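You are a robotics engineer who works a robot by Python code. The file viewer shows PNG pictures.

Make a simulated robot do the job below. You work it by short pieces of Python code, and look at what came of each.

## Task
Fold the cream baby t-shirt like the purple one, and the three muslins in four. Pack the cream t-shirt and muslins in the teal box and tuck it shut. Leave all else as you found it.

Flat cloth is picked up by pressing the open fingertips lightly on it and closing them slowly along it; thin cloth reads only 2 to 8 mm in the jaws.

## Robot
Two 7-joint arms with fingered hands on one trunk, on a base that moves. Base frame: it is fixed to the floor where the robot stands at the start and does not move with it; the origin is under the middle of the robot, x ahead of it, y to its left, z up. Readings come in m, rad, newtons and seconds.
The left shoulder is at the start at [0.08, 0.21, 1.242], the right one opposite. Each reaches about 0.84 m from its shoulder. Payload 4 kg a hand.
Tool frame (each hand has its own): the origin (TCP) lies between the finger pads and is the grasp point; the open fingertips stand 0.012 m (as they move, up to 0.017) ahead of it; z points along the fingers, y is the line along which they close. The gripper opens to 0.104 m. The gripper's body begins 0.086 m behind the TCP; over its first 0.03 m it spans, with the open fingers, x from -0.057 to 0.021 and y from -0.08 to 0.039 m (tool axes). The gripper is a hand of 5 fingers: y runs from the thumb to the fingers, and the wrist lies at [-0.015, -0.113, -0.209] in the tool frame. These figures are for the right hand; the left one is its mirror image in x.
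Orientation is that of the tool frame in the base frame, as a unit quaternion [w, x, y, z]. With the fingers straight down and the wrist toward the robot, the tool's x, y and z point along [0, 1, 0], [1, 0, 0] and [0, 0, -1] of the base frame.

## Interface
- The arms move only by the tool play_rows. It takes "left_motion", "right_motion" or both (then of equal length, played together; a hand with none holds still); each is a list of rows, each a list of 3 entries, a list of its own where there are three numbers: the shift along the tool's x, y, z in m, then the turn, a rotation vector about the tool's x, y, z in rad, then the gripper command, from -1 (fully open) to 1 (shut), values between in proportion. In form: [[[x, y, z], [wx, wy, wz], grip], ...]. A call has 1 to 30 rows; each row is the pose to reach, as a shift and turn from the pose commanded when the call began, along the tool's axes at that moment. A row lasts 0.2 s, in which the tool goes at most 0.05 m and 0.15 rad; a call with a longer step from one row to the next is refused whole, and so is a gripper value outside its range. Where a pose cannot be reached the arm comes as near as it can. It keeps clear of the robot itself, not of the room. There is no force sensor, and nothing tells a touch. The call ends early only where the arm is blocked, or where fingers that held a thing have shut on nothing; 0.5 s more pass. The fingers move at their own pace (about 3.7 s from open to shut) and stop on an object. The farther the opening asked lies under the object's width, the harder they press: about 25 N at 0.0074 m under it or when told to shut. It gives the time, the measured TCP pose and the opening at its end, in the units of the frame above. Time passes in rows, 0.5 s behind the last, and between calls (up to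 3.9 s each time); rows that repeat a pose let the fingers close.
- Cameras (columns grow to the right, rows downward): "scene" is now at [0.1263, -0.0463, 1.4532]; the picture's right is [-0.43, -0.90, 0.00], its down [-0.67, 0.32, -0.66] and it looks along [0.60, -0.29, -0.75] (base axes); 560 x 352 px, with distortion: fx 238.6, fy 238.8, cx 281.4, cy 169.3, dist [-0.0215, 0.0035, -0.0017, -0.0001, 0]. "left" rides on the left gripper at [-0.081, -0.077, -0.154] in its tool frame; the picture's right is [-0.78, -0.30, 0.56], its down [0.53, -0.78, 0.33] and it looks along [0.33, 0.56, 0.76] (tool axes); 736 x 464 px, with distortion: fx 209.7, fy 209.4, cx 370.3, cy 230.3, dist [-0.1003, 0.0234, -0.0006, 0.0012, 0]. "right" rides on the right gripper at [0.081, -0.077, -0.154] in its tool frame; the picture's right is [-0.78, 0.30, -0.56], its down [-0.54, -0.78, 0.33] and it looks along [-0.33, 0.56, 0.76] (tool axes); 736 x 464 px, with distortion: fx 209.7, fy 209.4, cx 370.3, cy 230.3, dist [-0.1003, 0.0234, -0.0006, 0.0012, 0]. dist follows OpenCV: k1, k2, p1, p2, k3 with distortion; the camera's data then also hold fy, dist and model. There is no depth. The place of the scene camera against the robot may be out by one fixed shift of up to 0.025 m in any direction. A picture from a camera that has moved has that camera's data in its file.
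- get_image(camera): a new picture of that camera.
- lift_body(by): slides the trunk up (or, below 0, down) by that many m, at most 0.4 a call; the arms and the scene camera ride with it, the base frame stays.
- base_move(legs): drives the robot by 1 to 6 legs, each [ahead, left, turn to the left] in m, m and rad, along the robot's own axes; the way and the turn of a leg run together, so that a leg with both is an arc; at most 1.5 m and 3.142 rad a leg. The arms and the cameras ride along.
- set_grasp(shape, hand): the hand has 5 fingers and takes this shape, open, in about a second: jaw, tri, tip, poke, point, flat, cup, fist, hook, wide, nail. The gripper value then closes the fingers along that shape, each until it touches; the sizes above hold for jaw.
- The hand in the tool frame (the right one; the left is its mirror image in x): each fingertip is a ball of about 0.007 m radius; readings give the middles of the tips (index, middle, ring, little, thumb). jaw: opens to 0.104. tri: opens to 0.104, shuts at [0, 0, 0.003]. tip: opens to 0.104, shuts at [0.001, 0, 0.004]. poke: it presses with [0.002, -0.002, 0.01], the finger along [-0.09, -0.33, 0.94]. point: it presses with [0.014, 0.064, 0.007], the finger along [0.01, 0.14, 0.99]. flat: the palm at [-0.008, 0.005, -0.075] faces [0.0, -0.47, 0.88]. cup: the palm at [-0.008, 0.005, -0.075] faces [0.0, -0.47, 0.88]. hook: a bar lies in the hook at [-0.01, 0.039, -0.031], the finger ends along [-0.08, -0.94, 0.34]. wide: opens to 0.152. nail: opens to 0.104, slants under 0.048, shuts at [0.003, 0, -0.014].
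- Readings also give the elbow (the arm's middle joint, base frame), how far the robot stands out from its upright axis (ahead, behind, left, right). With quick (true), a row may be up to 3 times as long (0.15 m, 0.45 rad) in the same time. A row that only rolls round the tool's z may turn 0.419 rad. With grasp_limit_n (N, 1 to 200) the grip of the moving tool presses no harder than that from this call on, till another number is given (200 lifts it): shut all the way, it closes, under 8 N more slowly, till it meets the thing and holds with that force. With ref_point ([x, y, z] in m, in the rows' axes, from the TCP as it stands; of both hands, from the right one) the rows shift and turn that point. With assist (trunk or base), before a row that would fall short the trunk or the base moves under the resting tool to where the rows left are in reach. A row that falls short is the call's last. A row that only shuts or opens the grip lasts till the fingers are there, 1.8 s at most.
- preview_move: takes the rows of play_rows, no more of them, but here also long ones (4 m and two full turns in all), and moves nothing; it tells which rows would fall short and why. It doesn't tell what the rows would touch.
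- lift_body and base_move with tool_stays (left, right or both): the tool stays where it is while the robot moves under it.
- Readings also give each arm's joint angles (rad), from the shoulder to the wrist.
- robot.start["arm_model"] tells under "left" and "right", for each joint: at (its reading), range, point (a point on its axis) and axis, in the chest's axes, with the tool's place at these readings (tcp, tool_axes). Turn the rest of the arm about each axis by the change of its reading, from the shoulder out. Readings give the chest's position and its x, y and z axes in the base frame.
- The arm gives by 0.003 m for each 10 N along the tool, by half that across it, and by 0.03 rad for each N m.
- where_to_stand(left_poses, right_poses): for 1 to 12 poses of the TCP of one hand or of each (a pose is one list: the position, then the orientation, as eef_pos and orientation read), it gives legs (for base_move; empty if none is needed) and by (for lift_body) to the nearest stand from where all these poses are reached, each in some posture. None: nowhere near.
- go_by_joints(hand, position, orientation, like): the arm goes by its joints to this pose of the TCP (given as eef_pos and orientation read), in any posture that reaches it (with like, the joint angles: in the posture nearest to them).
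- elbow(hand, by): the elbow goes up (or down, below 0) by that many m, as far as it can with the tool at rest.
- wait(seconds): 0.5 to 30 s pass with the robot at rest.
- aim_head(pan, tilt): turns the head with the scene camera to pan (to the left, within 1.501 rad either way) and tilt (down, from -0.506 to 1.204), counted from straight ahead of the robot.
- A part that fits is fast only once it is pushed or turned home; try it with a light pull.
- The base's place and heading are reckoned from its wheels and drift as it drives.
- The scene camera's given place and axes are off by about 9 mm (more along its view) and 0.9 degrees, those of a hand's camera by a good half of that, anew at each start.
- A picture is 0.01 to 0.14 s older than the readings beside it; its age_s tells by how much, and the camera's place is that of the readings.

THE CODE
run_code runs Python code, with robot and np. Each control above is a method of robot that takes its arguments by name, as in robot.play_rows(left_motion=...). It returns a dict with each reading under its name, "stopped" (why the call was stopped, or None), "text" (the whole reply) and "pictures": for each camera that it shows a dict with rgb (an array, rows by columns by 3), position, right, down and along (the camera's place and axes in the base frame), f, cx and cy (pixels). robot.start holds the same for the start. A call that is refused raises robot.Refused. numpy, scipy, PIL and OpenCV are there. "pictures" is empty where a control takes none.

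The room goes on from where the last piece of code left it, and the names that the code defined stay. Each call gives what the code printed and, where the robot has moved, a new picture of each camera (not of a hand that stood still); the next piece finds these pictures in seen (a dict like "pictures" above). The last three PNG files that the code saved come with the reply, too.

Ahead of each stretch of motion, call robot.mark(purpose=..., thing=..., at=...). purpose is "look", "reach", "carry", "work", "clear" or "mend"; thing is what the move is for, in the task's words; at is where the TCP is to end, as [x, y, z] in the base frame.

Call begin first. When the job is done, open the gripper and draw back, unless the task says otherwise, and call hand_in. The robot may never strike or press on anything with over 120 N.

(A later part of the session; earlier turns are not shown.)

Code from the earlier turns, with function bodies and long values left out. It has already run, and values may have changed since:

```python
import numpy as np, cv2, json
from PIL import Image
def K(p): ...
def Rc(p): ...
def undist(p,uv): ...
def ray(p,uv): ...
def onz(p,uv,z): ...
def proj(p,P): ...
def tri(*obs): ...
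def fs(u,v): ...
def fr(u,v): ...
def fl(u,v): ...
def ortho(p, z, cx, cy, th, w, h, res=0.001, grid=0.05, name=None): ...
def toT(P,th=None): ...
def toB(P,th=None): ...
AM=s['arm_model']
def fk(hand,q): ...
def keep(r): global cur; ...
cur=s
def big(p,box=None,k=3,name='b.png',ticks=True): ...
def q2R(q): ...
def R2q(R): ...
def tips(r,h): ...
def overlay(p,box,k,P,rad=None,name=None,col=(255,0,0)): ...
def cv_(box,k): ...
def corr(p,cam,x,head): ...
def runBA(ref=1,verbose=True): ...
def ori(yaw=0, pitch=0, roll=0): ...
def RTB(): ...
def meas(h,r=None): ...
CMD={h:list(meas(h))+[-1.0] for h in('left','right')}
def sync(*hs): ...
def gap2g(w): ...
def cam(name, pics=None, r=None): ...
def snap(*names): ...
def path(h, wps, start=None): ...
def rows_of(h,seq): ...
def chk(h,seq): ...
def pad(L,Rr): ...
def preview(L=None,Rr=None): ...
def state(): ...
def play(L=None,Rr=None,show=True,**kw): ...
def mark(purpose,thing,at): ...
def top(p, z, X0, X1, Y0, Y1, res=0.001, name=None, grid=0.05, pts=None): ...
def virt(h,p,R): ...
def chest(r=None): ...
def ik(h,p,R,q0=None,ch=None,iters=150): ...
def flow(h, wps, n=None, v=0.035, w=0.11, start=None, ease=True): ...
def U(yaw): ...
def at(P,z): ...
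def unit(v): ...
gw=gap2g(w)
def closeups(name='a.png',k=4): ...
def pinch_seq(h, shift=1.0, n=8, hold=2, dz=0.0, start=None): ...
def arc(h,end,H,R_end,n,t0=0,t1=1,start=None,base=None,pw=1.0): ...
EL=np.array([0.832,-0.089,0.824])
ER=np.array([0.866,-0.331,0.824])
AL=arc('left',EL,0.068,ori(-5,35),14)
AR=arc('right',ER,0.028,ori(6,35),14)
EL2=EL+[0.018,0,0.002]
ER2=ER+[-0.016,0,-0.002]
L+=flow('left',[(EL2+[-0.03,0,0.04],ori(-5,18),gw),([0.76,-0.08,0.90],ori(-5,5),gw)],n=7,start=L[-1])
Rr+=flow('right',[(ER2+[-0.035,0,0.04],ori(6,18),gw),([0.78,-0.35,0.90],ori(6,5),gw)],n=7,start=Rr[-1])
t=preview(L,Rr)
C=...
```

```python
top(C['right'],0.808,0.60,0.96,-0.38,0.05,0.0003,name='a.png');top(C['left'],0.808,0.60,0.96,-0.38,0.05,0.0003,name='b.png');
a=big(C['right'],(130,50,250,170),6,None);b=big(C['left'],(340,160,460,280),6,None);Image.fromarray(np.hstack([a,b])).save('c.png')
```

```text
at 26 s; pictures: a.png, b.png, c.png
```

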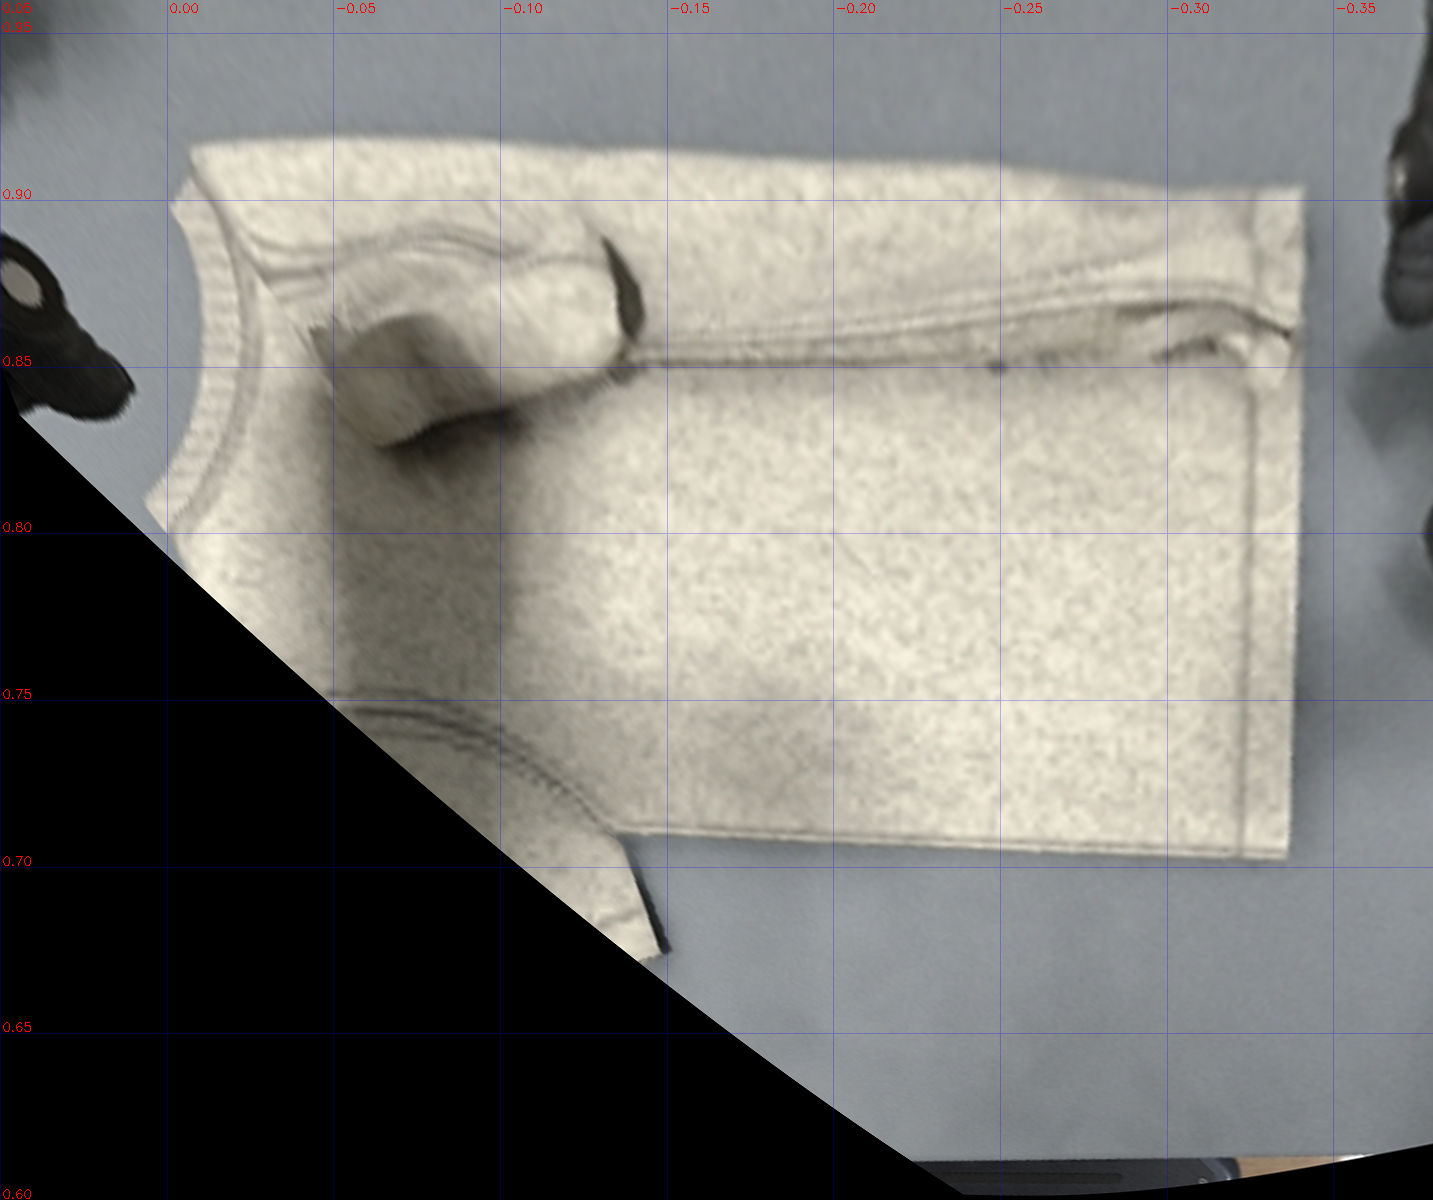

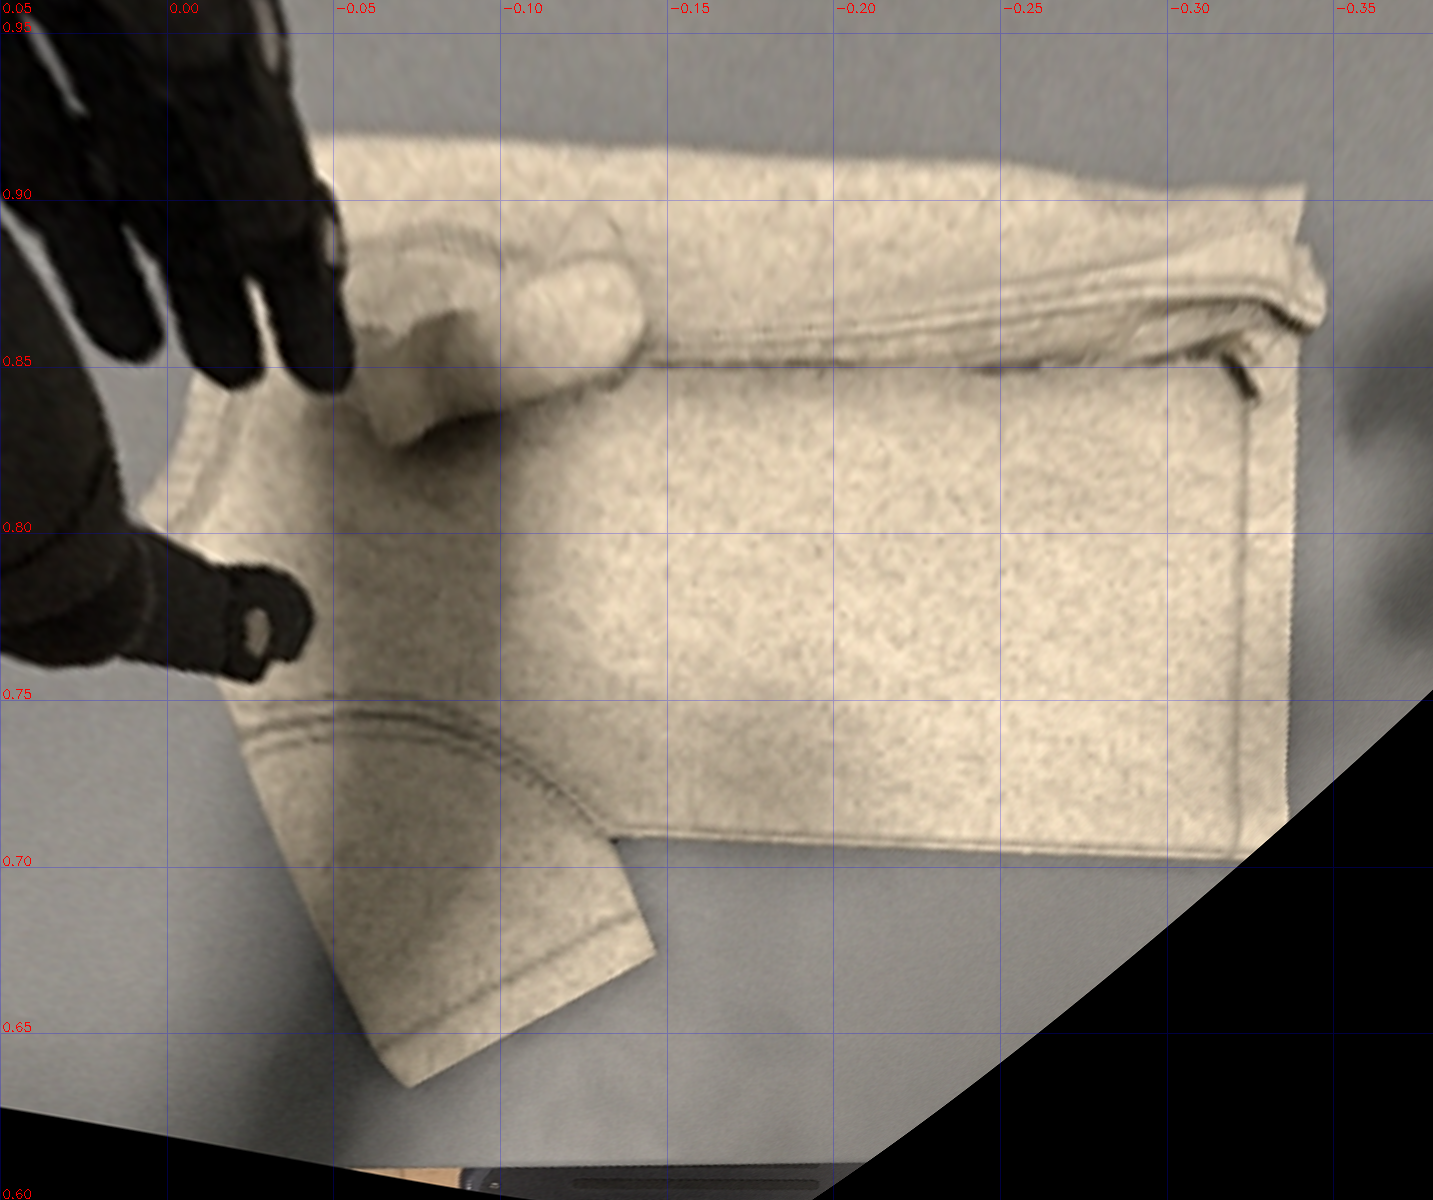

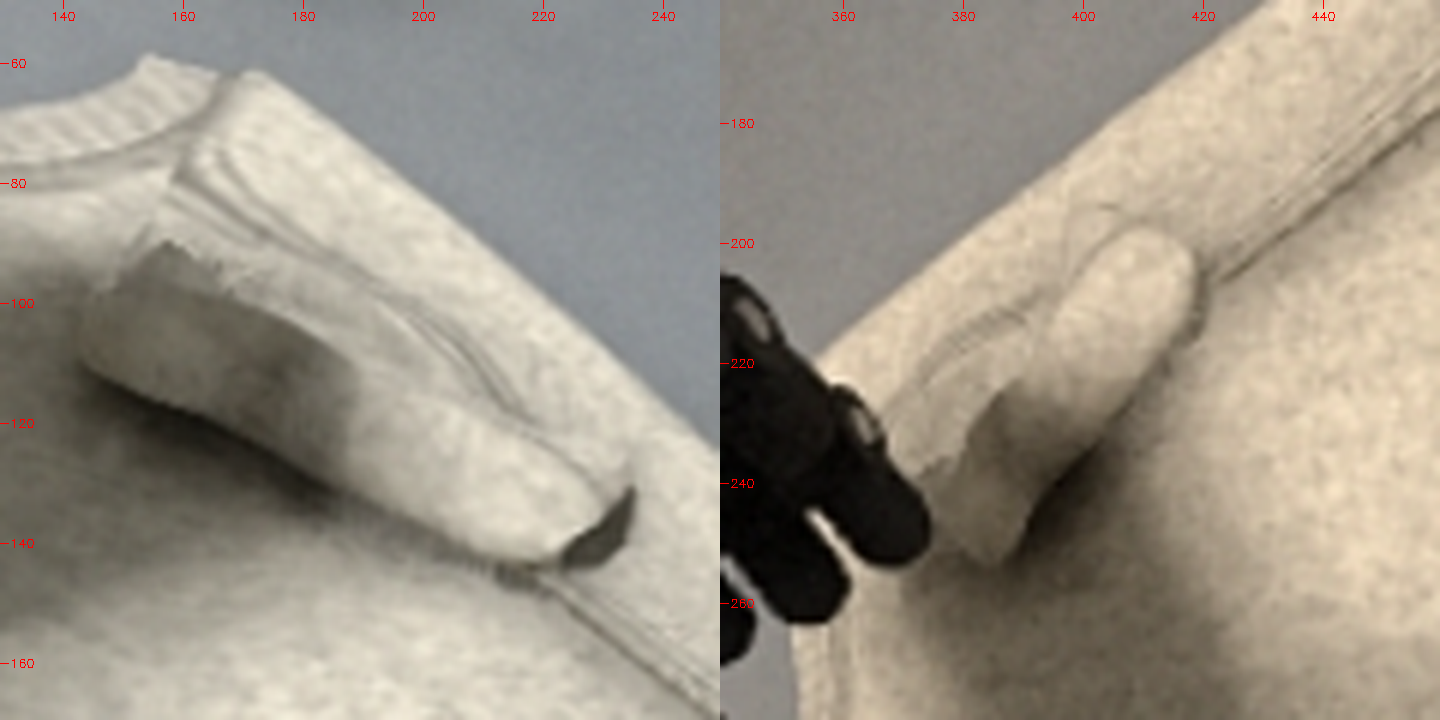

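```python
w=0.023;gw=gap2g(w);hw=w/2+0.0075
yl,yr=17,14
TLp=np.array([0.634,-0.072,0])+unit([0.040,-0.075,0])*0.028+U(28)*0.001
TRp=np.array([0.704,-0.321,0])
PL=at(TLp+U(yl)*hw,0.812);PR=at(TRp+U(yr)*hw,0.812)
L=flow('left',[(PL+[0.005,0,0.035],ori(yl),gw),(PL,ori(yl),gw)],n=9)
Rr=flow('right',[(PR+[0.003,0,0.035],ori(yr),gw),(PR,ori(yr),gw)],n=9)
print(PL,PR)
for h,P,R in(('left',PL,ori(yl)),('right',PR,ori(yr)),('left',[0.85,-0.095,0.835],ori(-17,-25)),('right',[0.80,-0.32,0.825],ori(5,-25))):
    q,e,pts=ik(h,P,R);print(h,round(e,4),q.round(2),pts[3].round(2),pts[5].round(2))
t=preview(L,Rr)
if 'every row is in reach' in t:
    mark('reach','cream t-shirt, near cuff and hem corner',PL)
    play(L,Rr);C=closeups()
```

```text
[ 0.6662 -0.0907  0.812 ] [ 0.7224 -0.3164  0.812 ]
left 0.0 [-0.23 -0.36 -0.48  2.01 -0.7  -1.32  1.01] [0.32 0.07 0.97] [ 0.55 -0.11  1.02]
right 0.0 [ 1.08 -0.56 -0.8   2.01  0.02 -1.08 -0.73] [ 0.34 -0.24  1.  ] [ 0.62 -0.36  1.02]
left 0.0 [-0.13  0.54 -0.2   1.3   0.1  -1.63  0.04] [0.57 0.02 0.98] [ 0.84 -0.08  1.07]
right 0.0874 [ 1.85 -0.52 -1.72  1.66 -0.48 -1.62 -0.38] [ 0.46 -0.24  0.98] [ 0.74 -0.31  1.04]
left max step [0.019 0.069] rows 9
right max step [0.016 0.032] rows 9
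every row is in reach
left fingertips at the last pose, as now bent (base frame): [[0.604, -0.344, 0.809], [0.605, -0.327, 0.809], [0.607, -0.311, 0.813], [0.61, -0.296, 0.825], [0.558, -0.333, 0.81]]
right fingertips at the last pose, as now bent (base frame): [[0.571, -0.564, 0.809], [0.569, -0.58, 0.809], [0.566, -0.597, 0.813], [0.566, -0.612, 0.825], [0.524, -0.563, 0.81]]
left T [ 0.6655 -0.0898  0.8134] err mm [-0.7  0.9  1.4] rot [-0.001 -0.001  0.004] gap 0.0242 q [-0.264, -0.363, -0.457, 2.019, -0.7, -1.323, 1.012] elb [0.32 0.08 0.97]
right T [ 0.7217 -0.315   0.813 ] err mm [-0.7  1.4  1. ] rot [-0.003  0.     0.002] gap 0.0245 q [1.239, -0.677, -0.84, 2.018, 0.003, -1.08, -0.888] elb [ 0.36 -0.2   1.02]
t 28.9 chest [ 0.3559 -0.1747  1.2417]
at 29 s; pictures: scene, right, left, a.png
```

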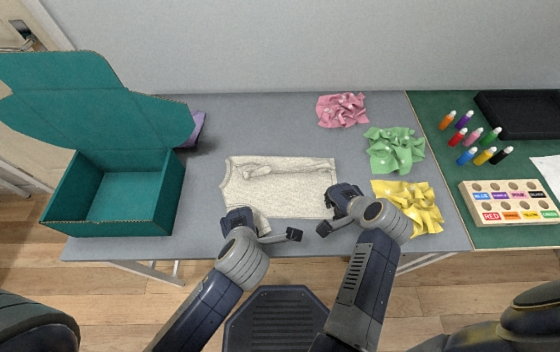

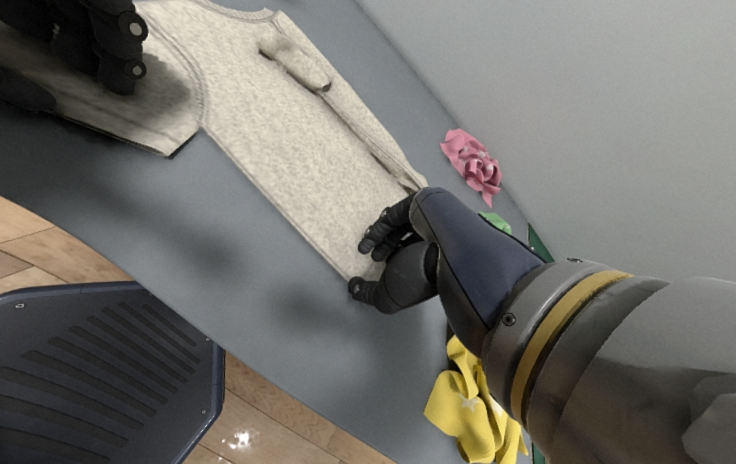

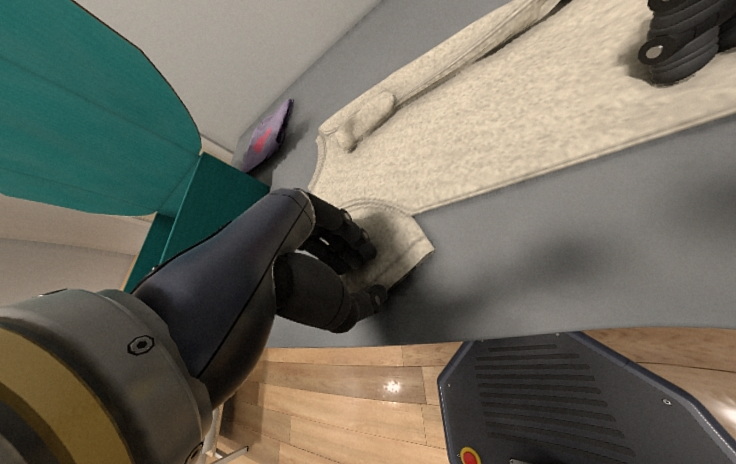

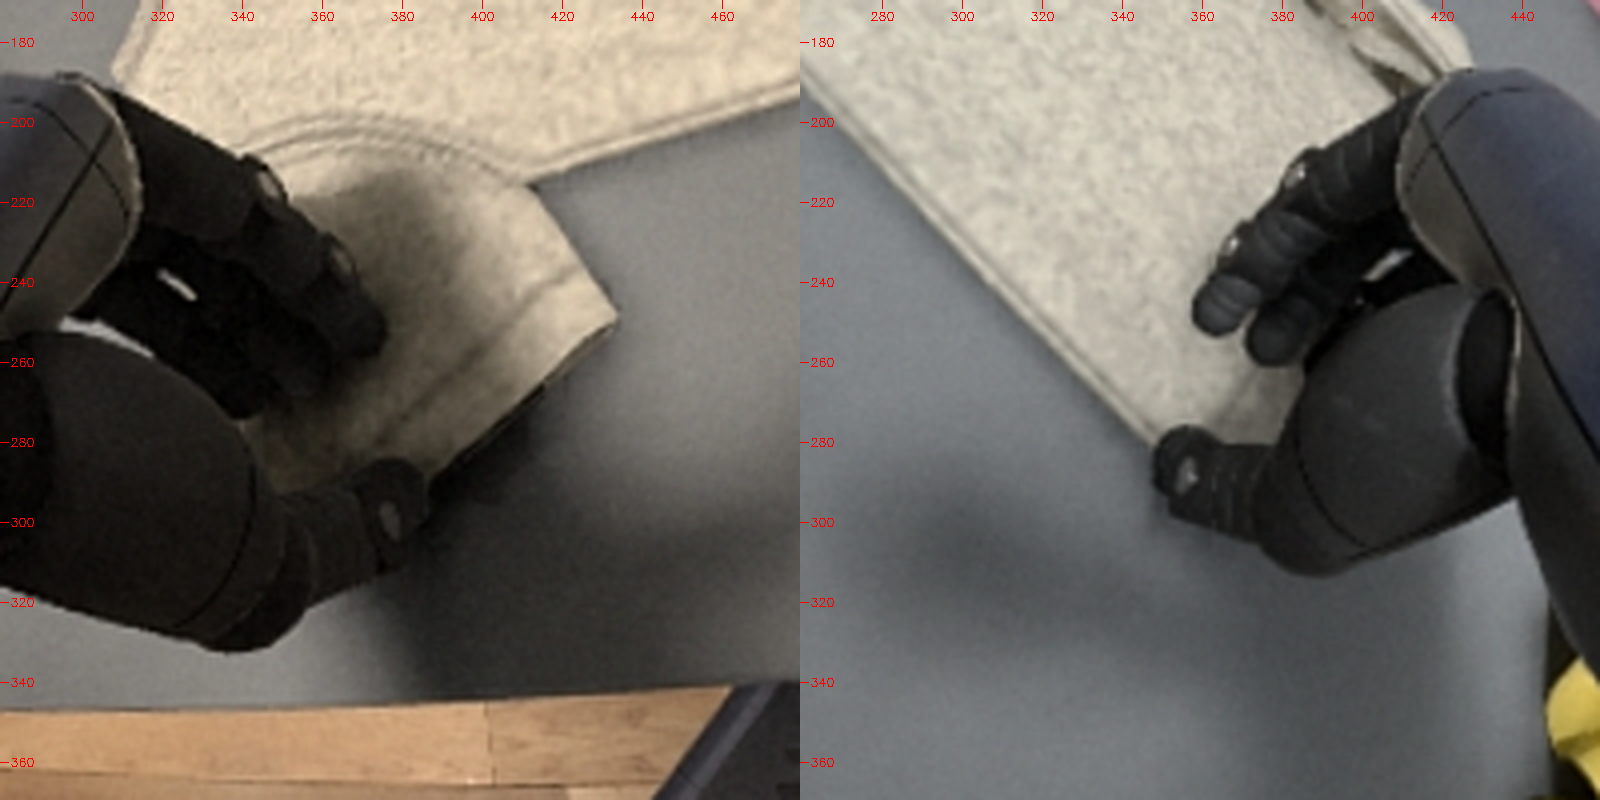

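```python
def pinch_seq(h,keep_='fingers',n=7,hold=2,dz=0.0,start=None):
    p,R,g=start or CMD[h];w=(1-g)/2*0.104;u=R[:,1].copy();u[2]=0;u=unit(u)
    sh={'fingers':w/2-0.0025,'thumb':-(w/2+0.006),'mid':-0.004}[keep_]
    return path(h,[(p+u*sh+[0,0,dz],None,gap2g(0.003),n),(None,None,1.0,hold)],start)
mark('work','pinch the near side of the cream t-shirt',PL)
r=play(pinch_seq('left'),pinch_seq('right'))
C=closeups();print(np.array(cur['left_fingertips'])[[0,1,4]],np.array(cur['right_fingertips'])[[0,1,4]])
EL=np.array([0.848,-0.092,0.838]);ER=np.array([0.805,-0.320,0.826])
AL=arc('left',EL,0.066,ori(-14,-22),14);AR=arc('right',ER,0.030,ori(-8,-18),14)
t=preview(AL,AR)
```

```text
left T [ 0.6739 -0.0877  0.8134] err mm [-0.9  0.4  1.4] rot [-0.    -0.003  0.004] gap 0.0012 q [-0.253, -0.344, -0.442, 2.011, -0.675, -1.319, 0.986] elb [0.32 0.07 0.96]
right T [ 0.7306 -0.3136  0.8124] err mm [-0.6  0.6  0.4] rot [0.    0.    0.002] gap 0.0009 q [1.267, -0.656, -0.885, 1.995, -0.017, -1.084, -0.859] elb [ 0.36 -0.21  1.01]
t 31.4 chest [ 0.3564 -0.1749  1.2417]
[[-0.0029  0.0092  0.0041]
 [ 0.0125  0.0067  0.0039]
 [ 0.0023  0.0009 -0.0007]] [[ 0.0088  0.0018  0.0015]
 [-0.0114  0.0057  0.0036]
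 [-0.0001  0.0087 -0.0037]]
left max step [0.024 0.056] rows 14
right max step [0.01  0.042] rows 14
right hand would fall short: row 11, 12, 13, 14 (row 11: joint 1 at its end (1 is at the shoulder); short by 0.007 m and 0.035 rad; another posture of the arm reaches the last pose; with assist the robot looks for a place from which the rows are in reach)
left fingertips at the last pose, as now bent (base frame): [[0.753, -0.412, 0.832], [0.76, -0.401, 0.832], [0.766, -0.386, 0.838], [0.781, -0.377, 0.848], [0.752, -0.405, 0.839]]
right fingertips at the last pose, as now bent (base frame): [[0.627, -0.595, 0.824], [0.621, -0.613, 0.822], [0.61, -0.625, 0.826], [0.607, -0.642, 0.837], [0.631, -0.607, 0.827]]
at 32 s; pictures: scene, right, left, a.png
```

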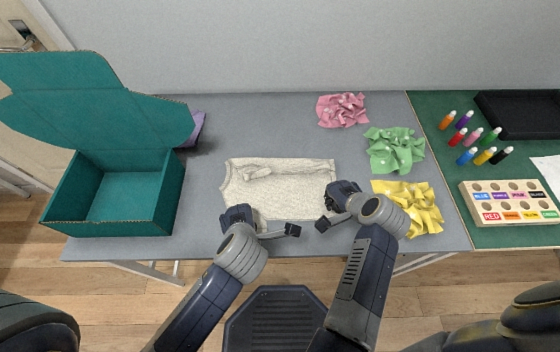

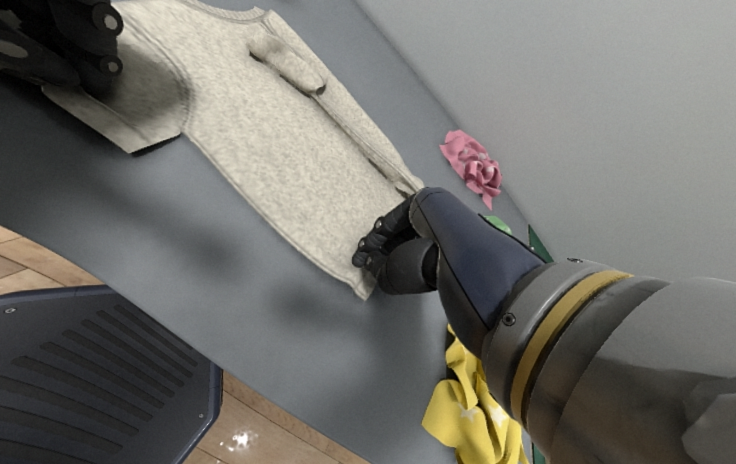

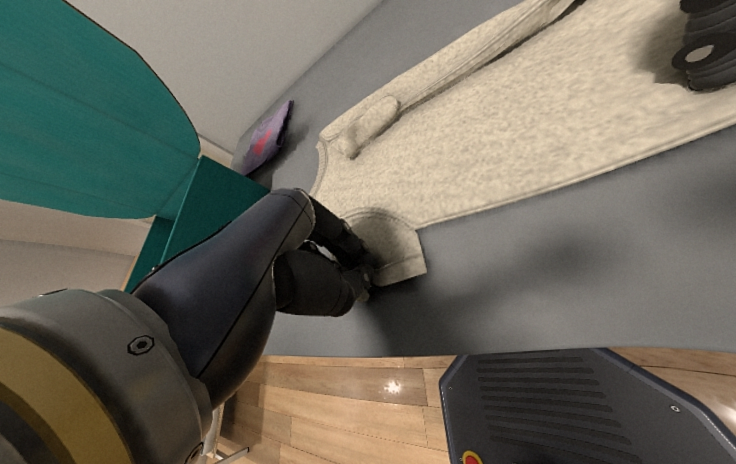

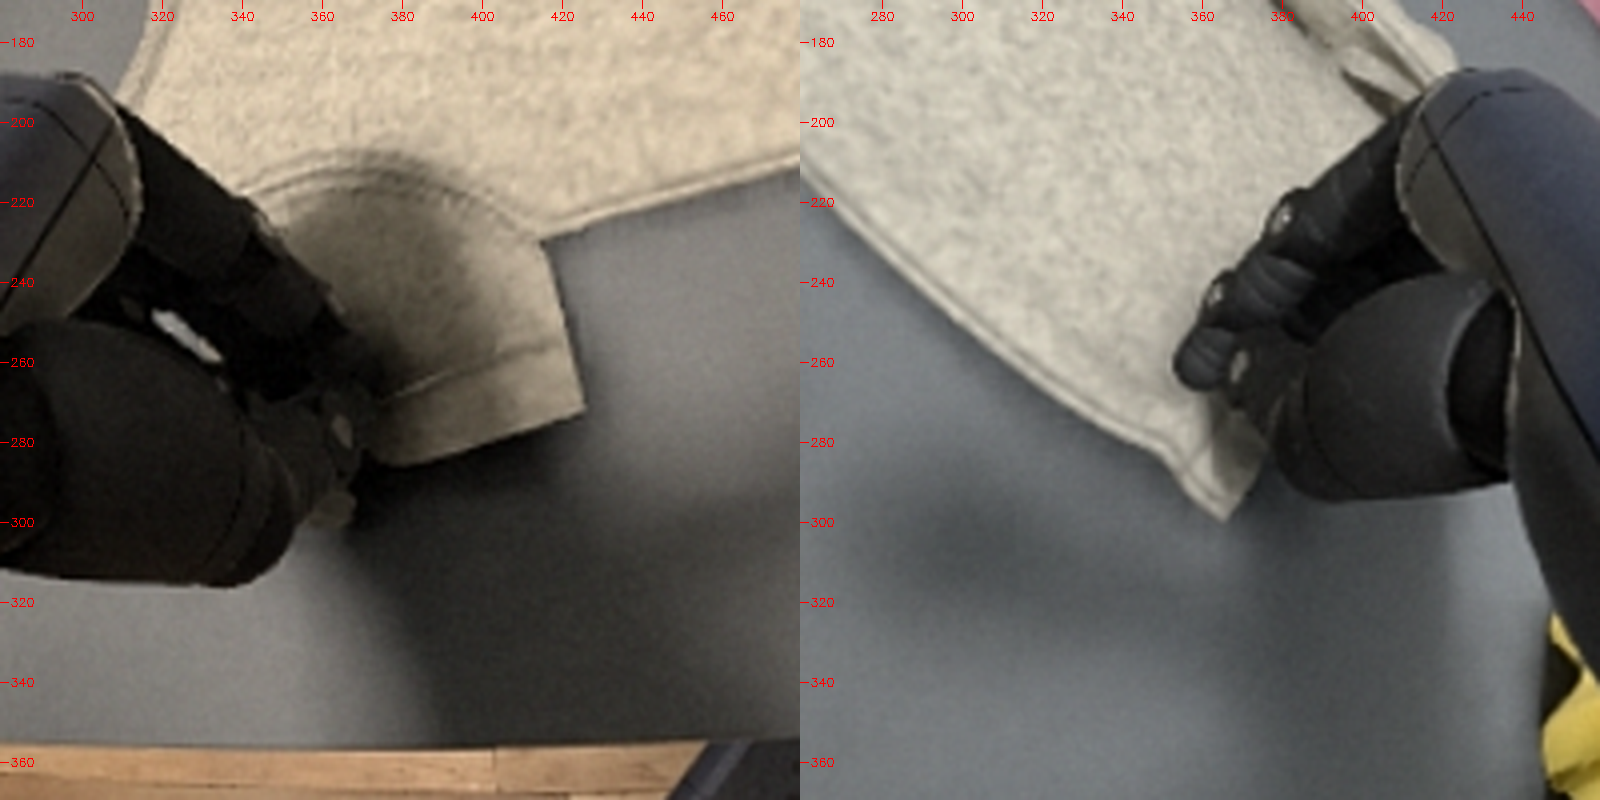

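```python
C=snap()
def gam(im,g=0.55): return (255*(im/255.)**g).astype(np.uint8)
a=gam(big(C['left'],(320,220,440,320),7,None));b=gam(big(C['right'],(0,30,210,205),4,None));Image.fromarray(np.hstack([a,b])).save('a.png')
top(C['right'],0.805,0.60,0.96,-0.38,0.05,0.0004,name='b.png',pts=toT(tips(cur,'right')));top(C['left'],0.805,0.60,0.96,-0.38,0.05,0.0004,name='c.png',pts=toT(tips(cur,'left')));
```

```text
at 32 s; pictures: a.png, b.png, c.png
```

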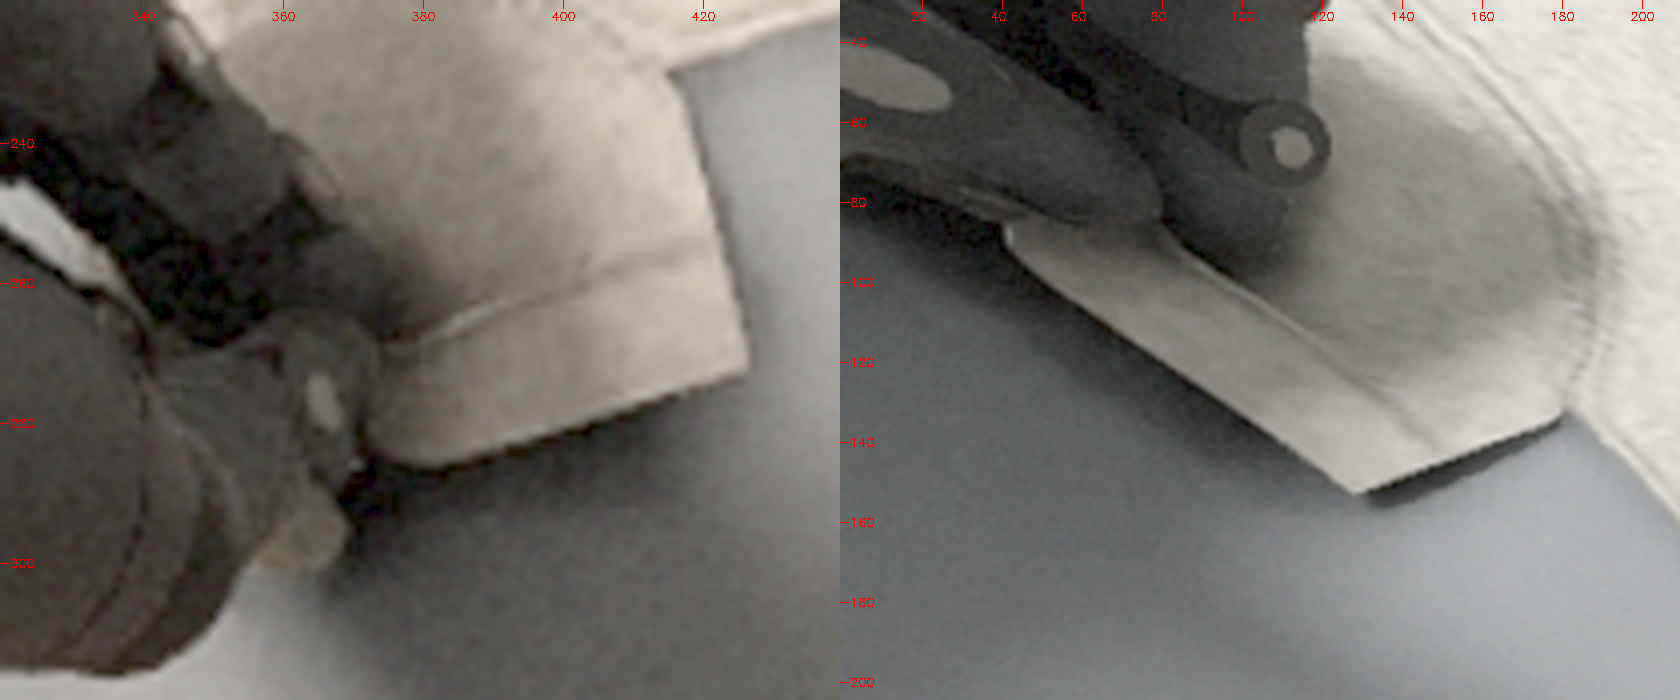

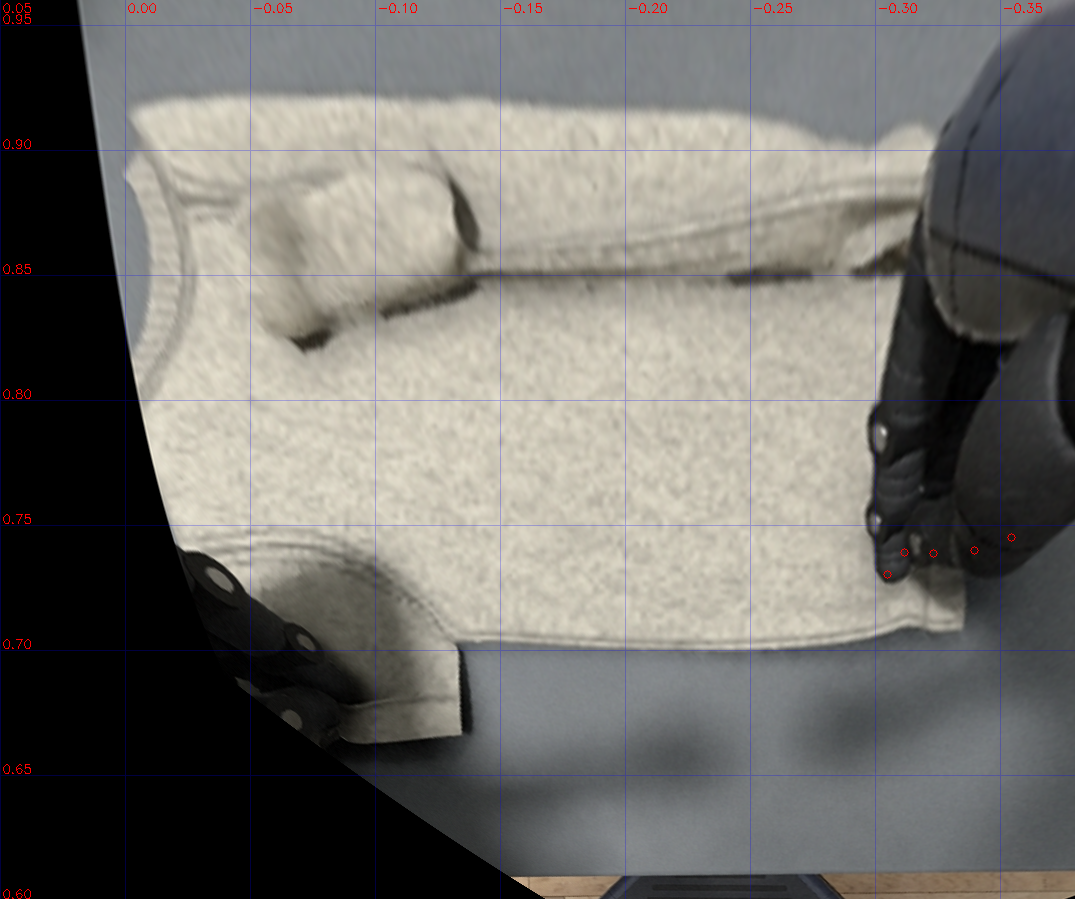

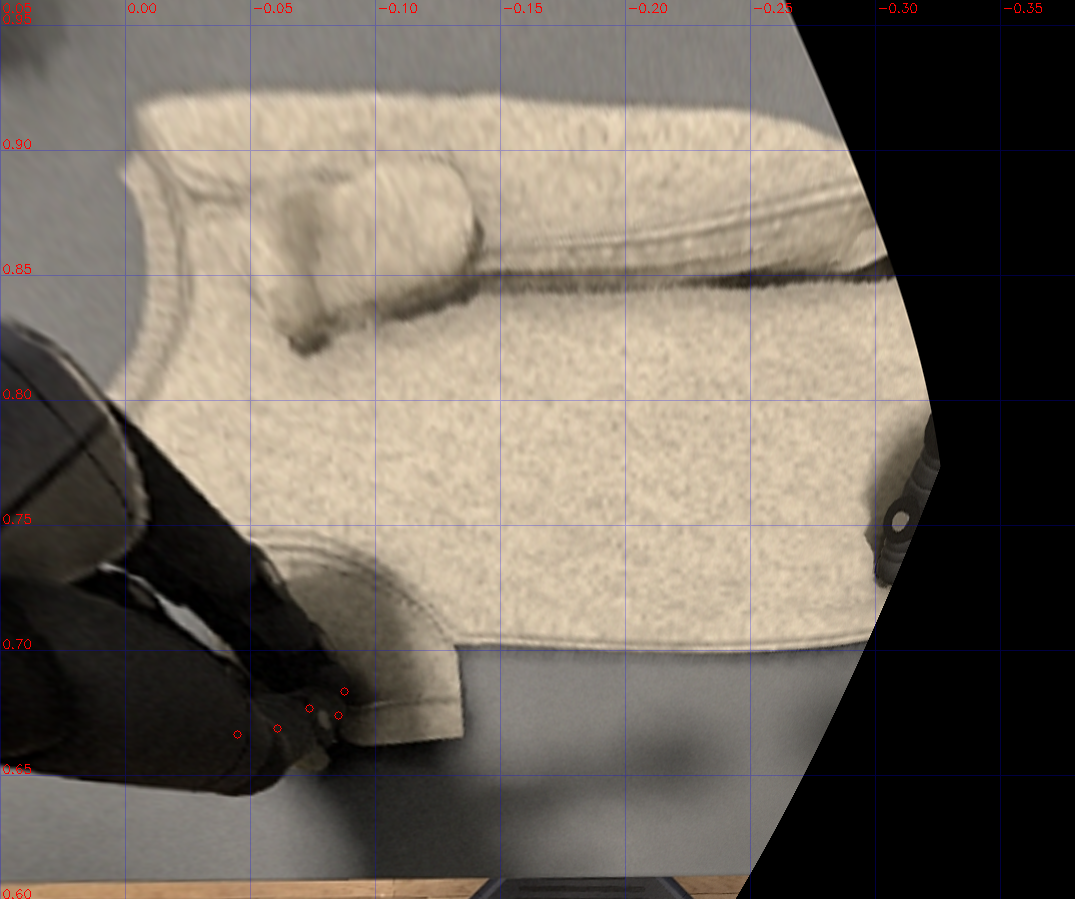

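```python
def allik(h,p,R,n=60,seed=0,ch=None):
    rg=np.array(AM[h]['range']);rs=np.random.RandomState(seed);out=[]
    for i in range(n):
        q,e,pts=ik(h,p,R,rg[:,0]+(0.15+0.7*rs.rand(7))*(rg[:,1]-rg[:,0]),ch,80)
        if e<1e-3: out.append((float(np.min(np.minimum(q-rg[:,0],rg[:,1]-q))),q,pts))
    out.sort(key=lambda a:-a[0]);return out
for P,R in(([0.735,-0.315,0.812],ori(10,3)),(ER,ori(-8,-18))):
    print(P)
    for m,q,pts in allik('right',P,R)[:14:2]: print(round(m,2),q.round(2),pts[3].round(2))
print(cur['right_joint angles'])
```

```text
[0.735, -0.315, 0.812]
0.58 [-0.9  -0.38  0.52  1.99 -0.01 -0.98  0.3 ] [ 0.35 -0.48  0.97]
0.58 [-0.64 -0.33  0.34  1.99 -0.01 -0.98  0.18] [ 0.34 -0.45  0.96]
0.58 [-0.61 -0.33  0.31  1.99 -0.01 -0.98  0.17] [ 0.33 -0.44  0.96]
0.58 [-0.39 -0.31  0.15  1.99 -0.   -0.98  0.08] [ 0.33 -0.42  0.96]
0.58 [-0.74 -0.35  0.41  1.99 -0.01 -0.98  0.23] [ 0.34 -0.46  0.97]
0.58 [-0.41 -0.32  0.16  1.99 -0.   -0.98  0.09] [ 0.33 -0.43  0.96]
0.58 [ 0.3  -0.34 -0.36  1.99 -0.   -0.98 -0.18] [ 0.32 -0.36  0.97]
[ 0.805 -0.32   0.826]
0.73 [-1.14  1.02  1.77  1.64 -0.84 -1.15 -0.51] [ 0.52 -0.14  1.09]
0.67 [-1.16  0.74  1.52  1.64 -0.64 -1.34 -0.3 ] [ 0.5  -0.19  1.02]
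0.55 [-1.06  1.25  1.97  1.64  2.16  0.96  2.45] [ 0.56 -0.13  1.15]
0.48 [ 0.77  0.55 -1.31  1.64  0.32 -1.52  0.74] [ 0.53 -0.51  0.98]
0.47 [-0.86  0.34  0.86  1.64 -0.3  -1.53  0.08] [ 0.48 -0.31  0.96]
0.47 [-0.8   0.32  0.77  1.64 -0.27 -1.54  0.11] [ 0.48 -0.32  0.95]
0.46 [-0.69  0.29  0.63  1.64 -0.23 -1.55  0.15] [ 0.48 -0.33  0.95]
[1.267, -0.656, -0.885, 1.995, -0.017, -1.084, -0.859]
at 32 s; pictures: none, as the robot has not moved
```

```python
w=0.032;gw=gap2g(w);hw=w/2+0.0075
PR=at(np.array([0.711,-0.319,0])+U(8)*hw,0.8115)
mark('mend','cream t-shirt, near hem corner (missed pinch)',PR)
p=CMD['right'][0]
play(None,path('right',[(p+[0,0,0.010],None,gap2g(0.008),2),(PR+[0,0,0.014],ori(8,4),gw,5)]),show=False)
r=keep(robot.elbow(hand='right',by=-0.06));state()
C=closeups()
```

```text
left T [ 0.6739 -0.0873  0.8135] err mm [-1.   0.8  1.5] rot [-0.001 -0.001  0.004] gap 0.0015 q [-0.253, -0.344, -0.442, 2.009, -0.677, -1.319, 0.988] elb [0.32 0.07 0.97]
right T [ 0.7334 -0.3147  0.8262] err mm [-0.9  1.   0.7] rot [-0.003  0.002 -0.002] gap 0.0301 q [1.265, -0.756, -0.84, 2.042, -0.007, -0.97, -0.874] elb [ 0.36 -0.18  1.03]
t 34.3 chest [ 0.3563 -0.1748  1.2423]
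at 34 s; pictures: scene, right, a.png
```

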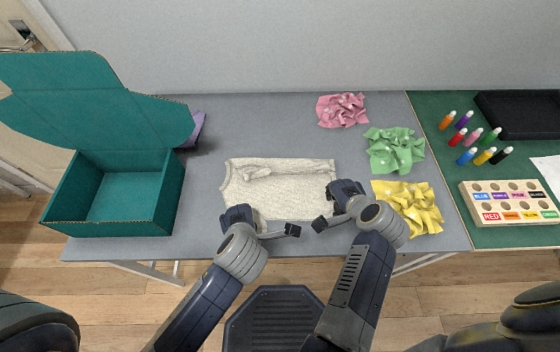

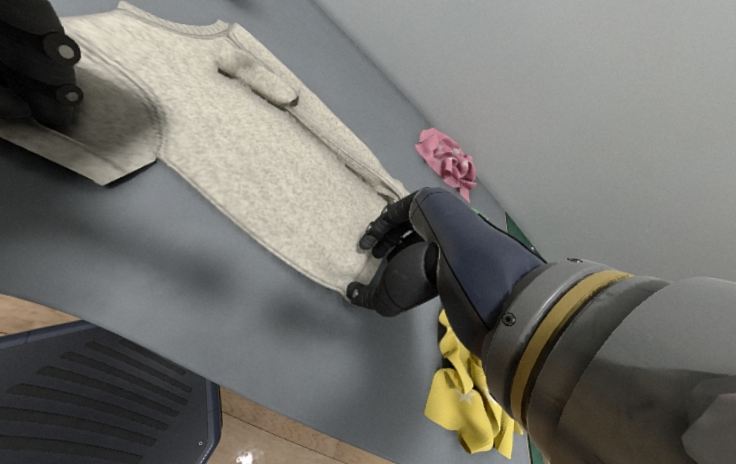

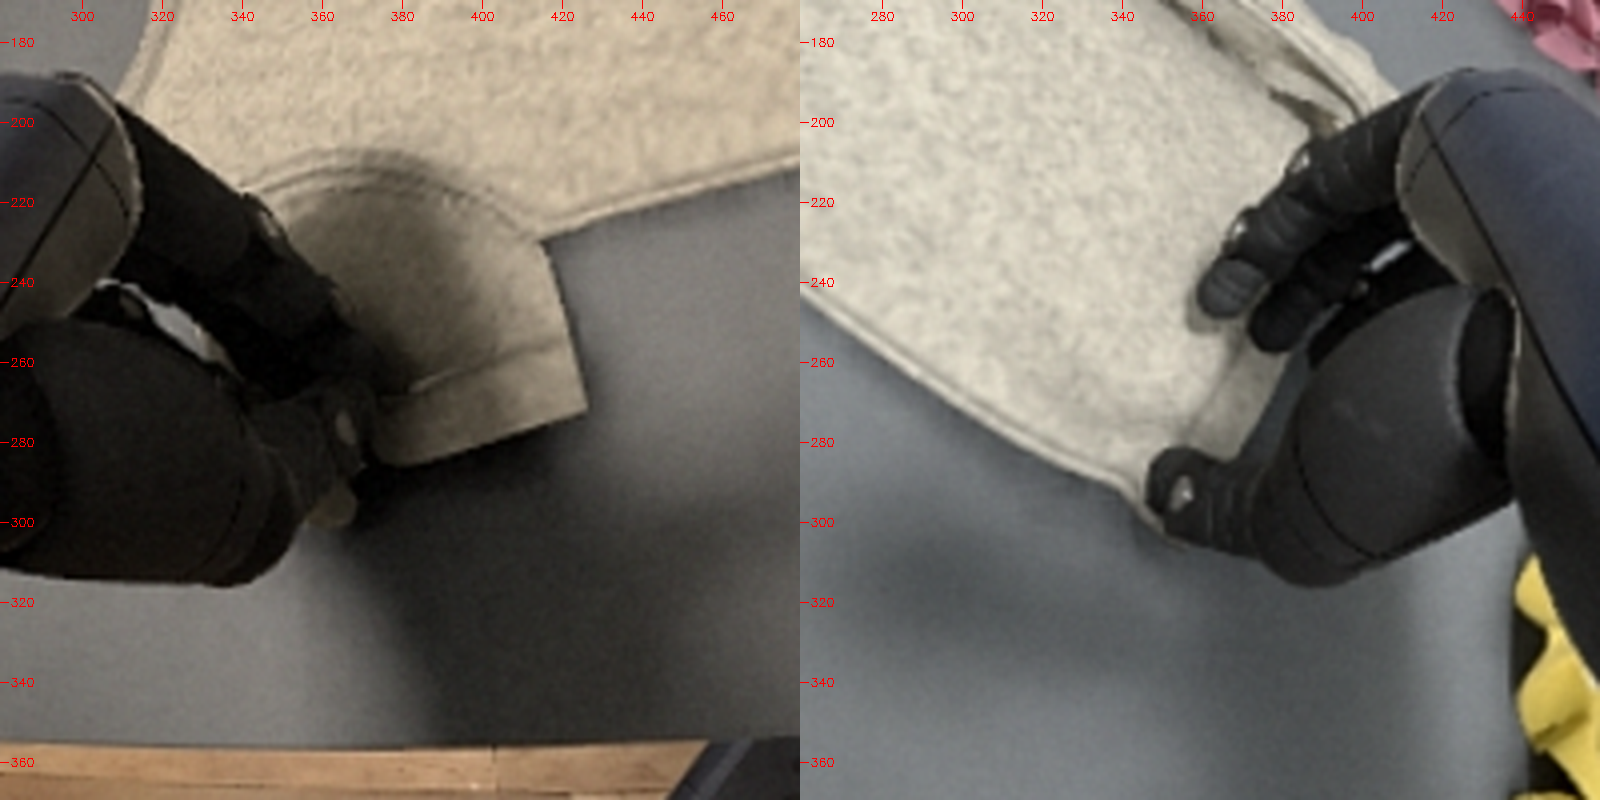

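```python
print(r['text'][:1500])
top(C['right'],0.805,0.66,0.82,-0.38,-0.22,0.0002,name='b.png',grid=0.02,pts=toT(tips(cur,'right')));
for o in((5,-10),(12,-12),(20,-15),(0,0)):
    seq=arc('right',ER,0.030,ori(*o),14); print(o); t=robot.preview_move(right_motion=rows_of('right',seq))['text'];print(t[:250].split('\n')[0])
```

```text
time: 34.3
left_eef_pos: [0.5901, -0.3369, 0.8135]
left_orientation: [0.001, 0.741, 0.672, 0.0]
left_finger_gap: 0.0015
left_shape: jaw
left_fingertips: [[-0.0029, 0.0092, 0.0041], [0.0108, 0.0074, 0.0036], [0.0269, 0.0023, 0.0001], [0.0427, 0.0046, -0.0118], [0.0024, 0.0008, -0.0007]]
left_joint angles: [-0.253, -0.344, -0.442, 2.009, -0.677, -1.319, 0.988]
left_elbow: [0.328, -0.056, 0.966]
right_eef_pos: [0.5587, -0.5699, 0.8262]
right_orientation: [0.028, 0.789, 0.614, 0.023]
right_finger_gap: 0.0301
right_shape: jaw
right_fingertips: [[0.0055, 0.0229, 0.0041], [-0.0115, 0.023, 0.0045], [-0.0276, 0.0238, -0.0005], [-0.0434, 0.0259, -0.0123], [0.0001, -0.0235, 0.0032]]
right_joint angles: [1.265, -0.756, -0.84, 2.042, -0.007, -0.97, -0.874]
right_elbow: [0.26, -0.306, 1.033]
right hand out of reach, approached as far as the arm can: row 1
trunk travel left (down, up): [-0.617, 0.223]
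robot x, y, heading: [0.2603, -0.2964, -0.395]
stands out: [0.44, 0.27, 0.32, 0.3]
chest position: [0.2631, -0.2971, 1.2423]
chest axes: [[0.9223, -0.3865, -0.0007], [0.3865, 0.9223, -0.0004], [0.0008, 0.0001, 1.0]]
head pan, tilt: [0.0, 1.0]
(5, -10)
every row is in reach
(12, -12)
right hand would fall short: row 12, 13, 14 (row 12: joint 1 at its end (1 is at the shoulder); short by 0.005 m and 0.017 rad; another posture of the arm reaches the last pose; with assist the robot looks for a place from which the rows are in reach
(20, -15)
right hand would fall short: row 10, 11, 12, 13, 14 (row 10: joint 1 at its end (1 is at the shoulder); short by 0.003 m and 0.017 rad; another posture of the arm reaches the last pose; with assist the robot looks for a place from which the rows are 
(0, 0)
every row is in reach
at 34 s; pictures: scene, b.png
```

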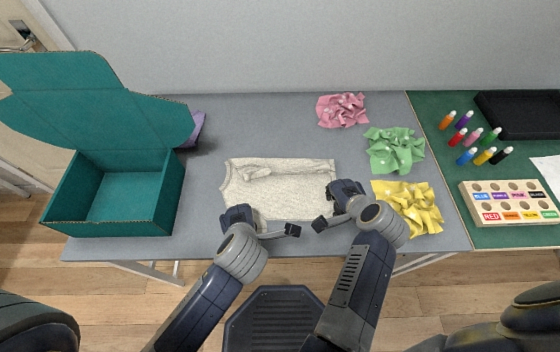

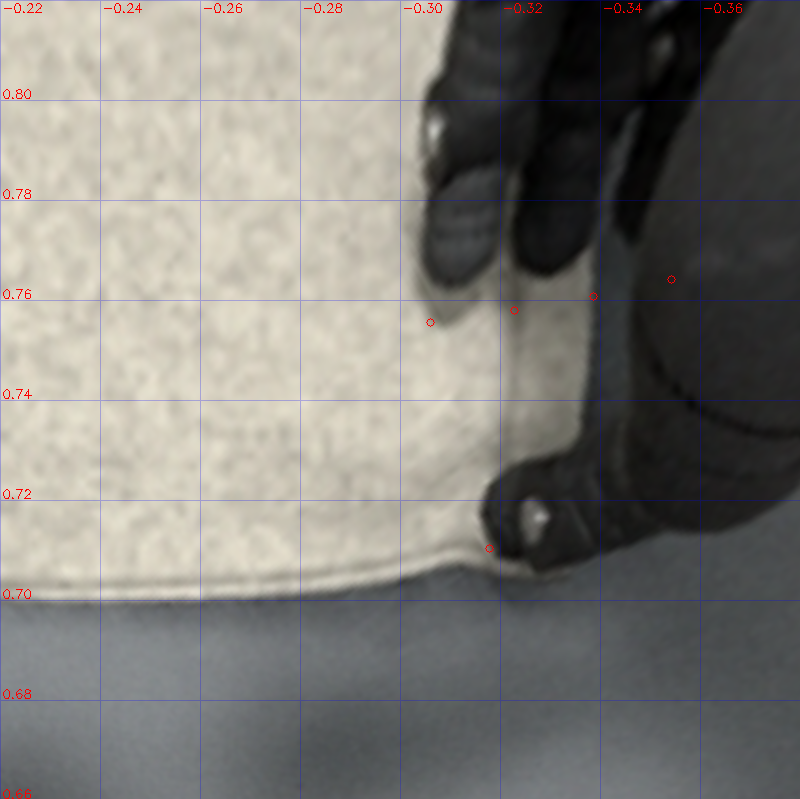

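```python
PR=PR+[0.003,-0.001,0]
mark('mend','cream t-shirt, near hem corner (missed pinch)',PR)
Rr=path('right',[(PR,None,None,3),(None,None,None,1)]);Rr+=pinch_seq('right','mid',n=8,start=Rr[-1])
play(None,Rr);print(np.array(cur['right_fingertips'])[[0,1,4]]);C=closeups()
```

```text
left T [ 0.6737 -0.0872  0.8135] err mm [-1.2  0.8  1.5] rot [-0.001 -0.001  0.004] gap 0.0015 q [-0.253, -0.344, -0.442, 2.009, -0.677, -1.319, 0.988] elb [0.32 0.07 0.97]
right T [ 0.7328 -0.3159  0.8129] err mm [-0.5  1.4  1.4] rot [-0.003  0.002 -0.002] gap 0.0043 q [1.248, -0.738, -0.806, 2.004, 0.03, -0.935, -0.885] elb [ 0.35 -0.19  1.03]
t 38.4 chest [ 0.3561 -0.1745  1.2423]
[[ 0.0056  0.0109  0.0038]
 [-0.0107  0.0084  0.0034]
 [ 0.0011  0.0017 -0.0008]]
at 39 s; pictures: scene, right, a.png
```

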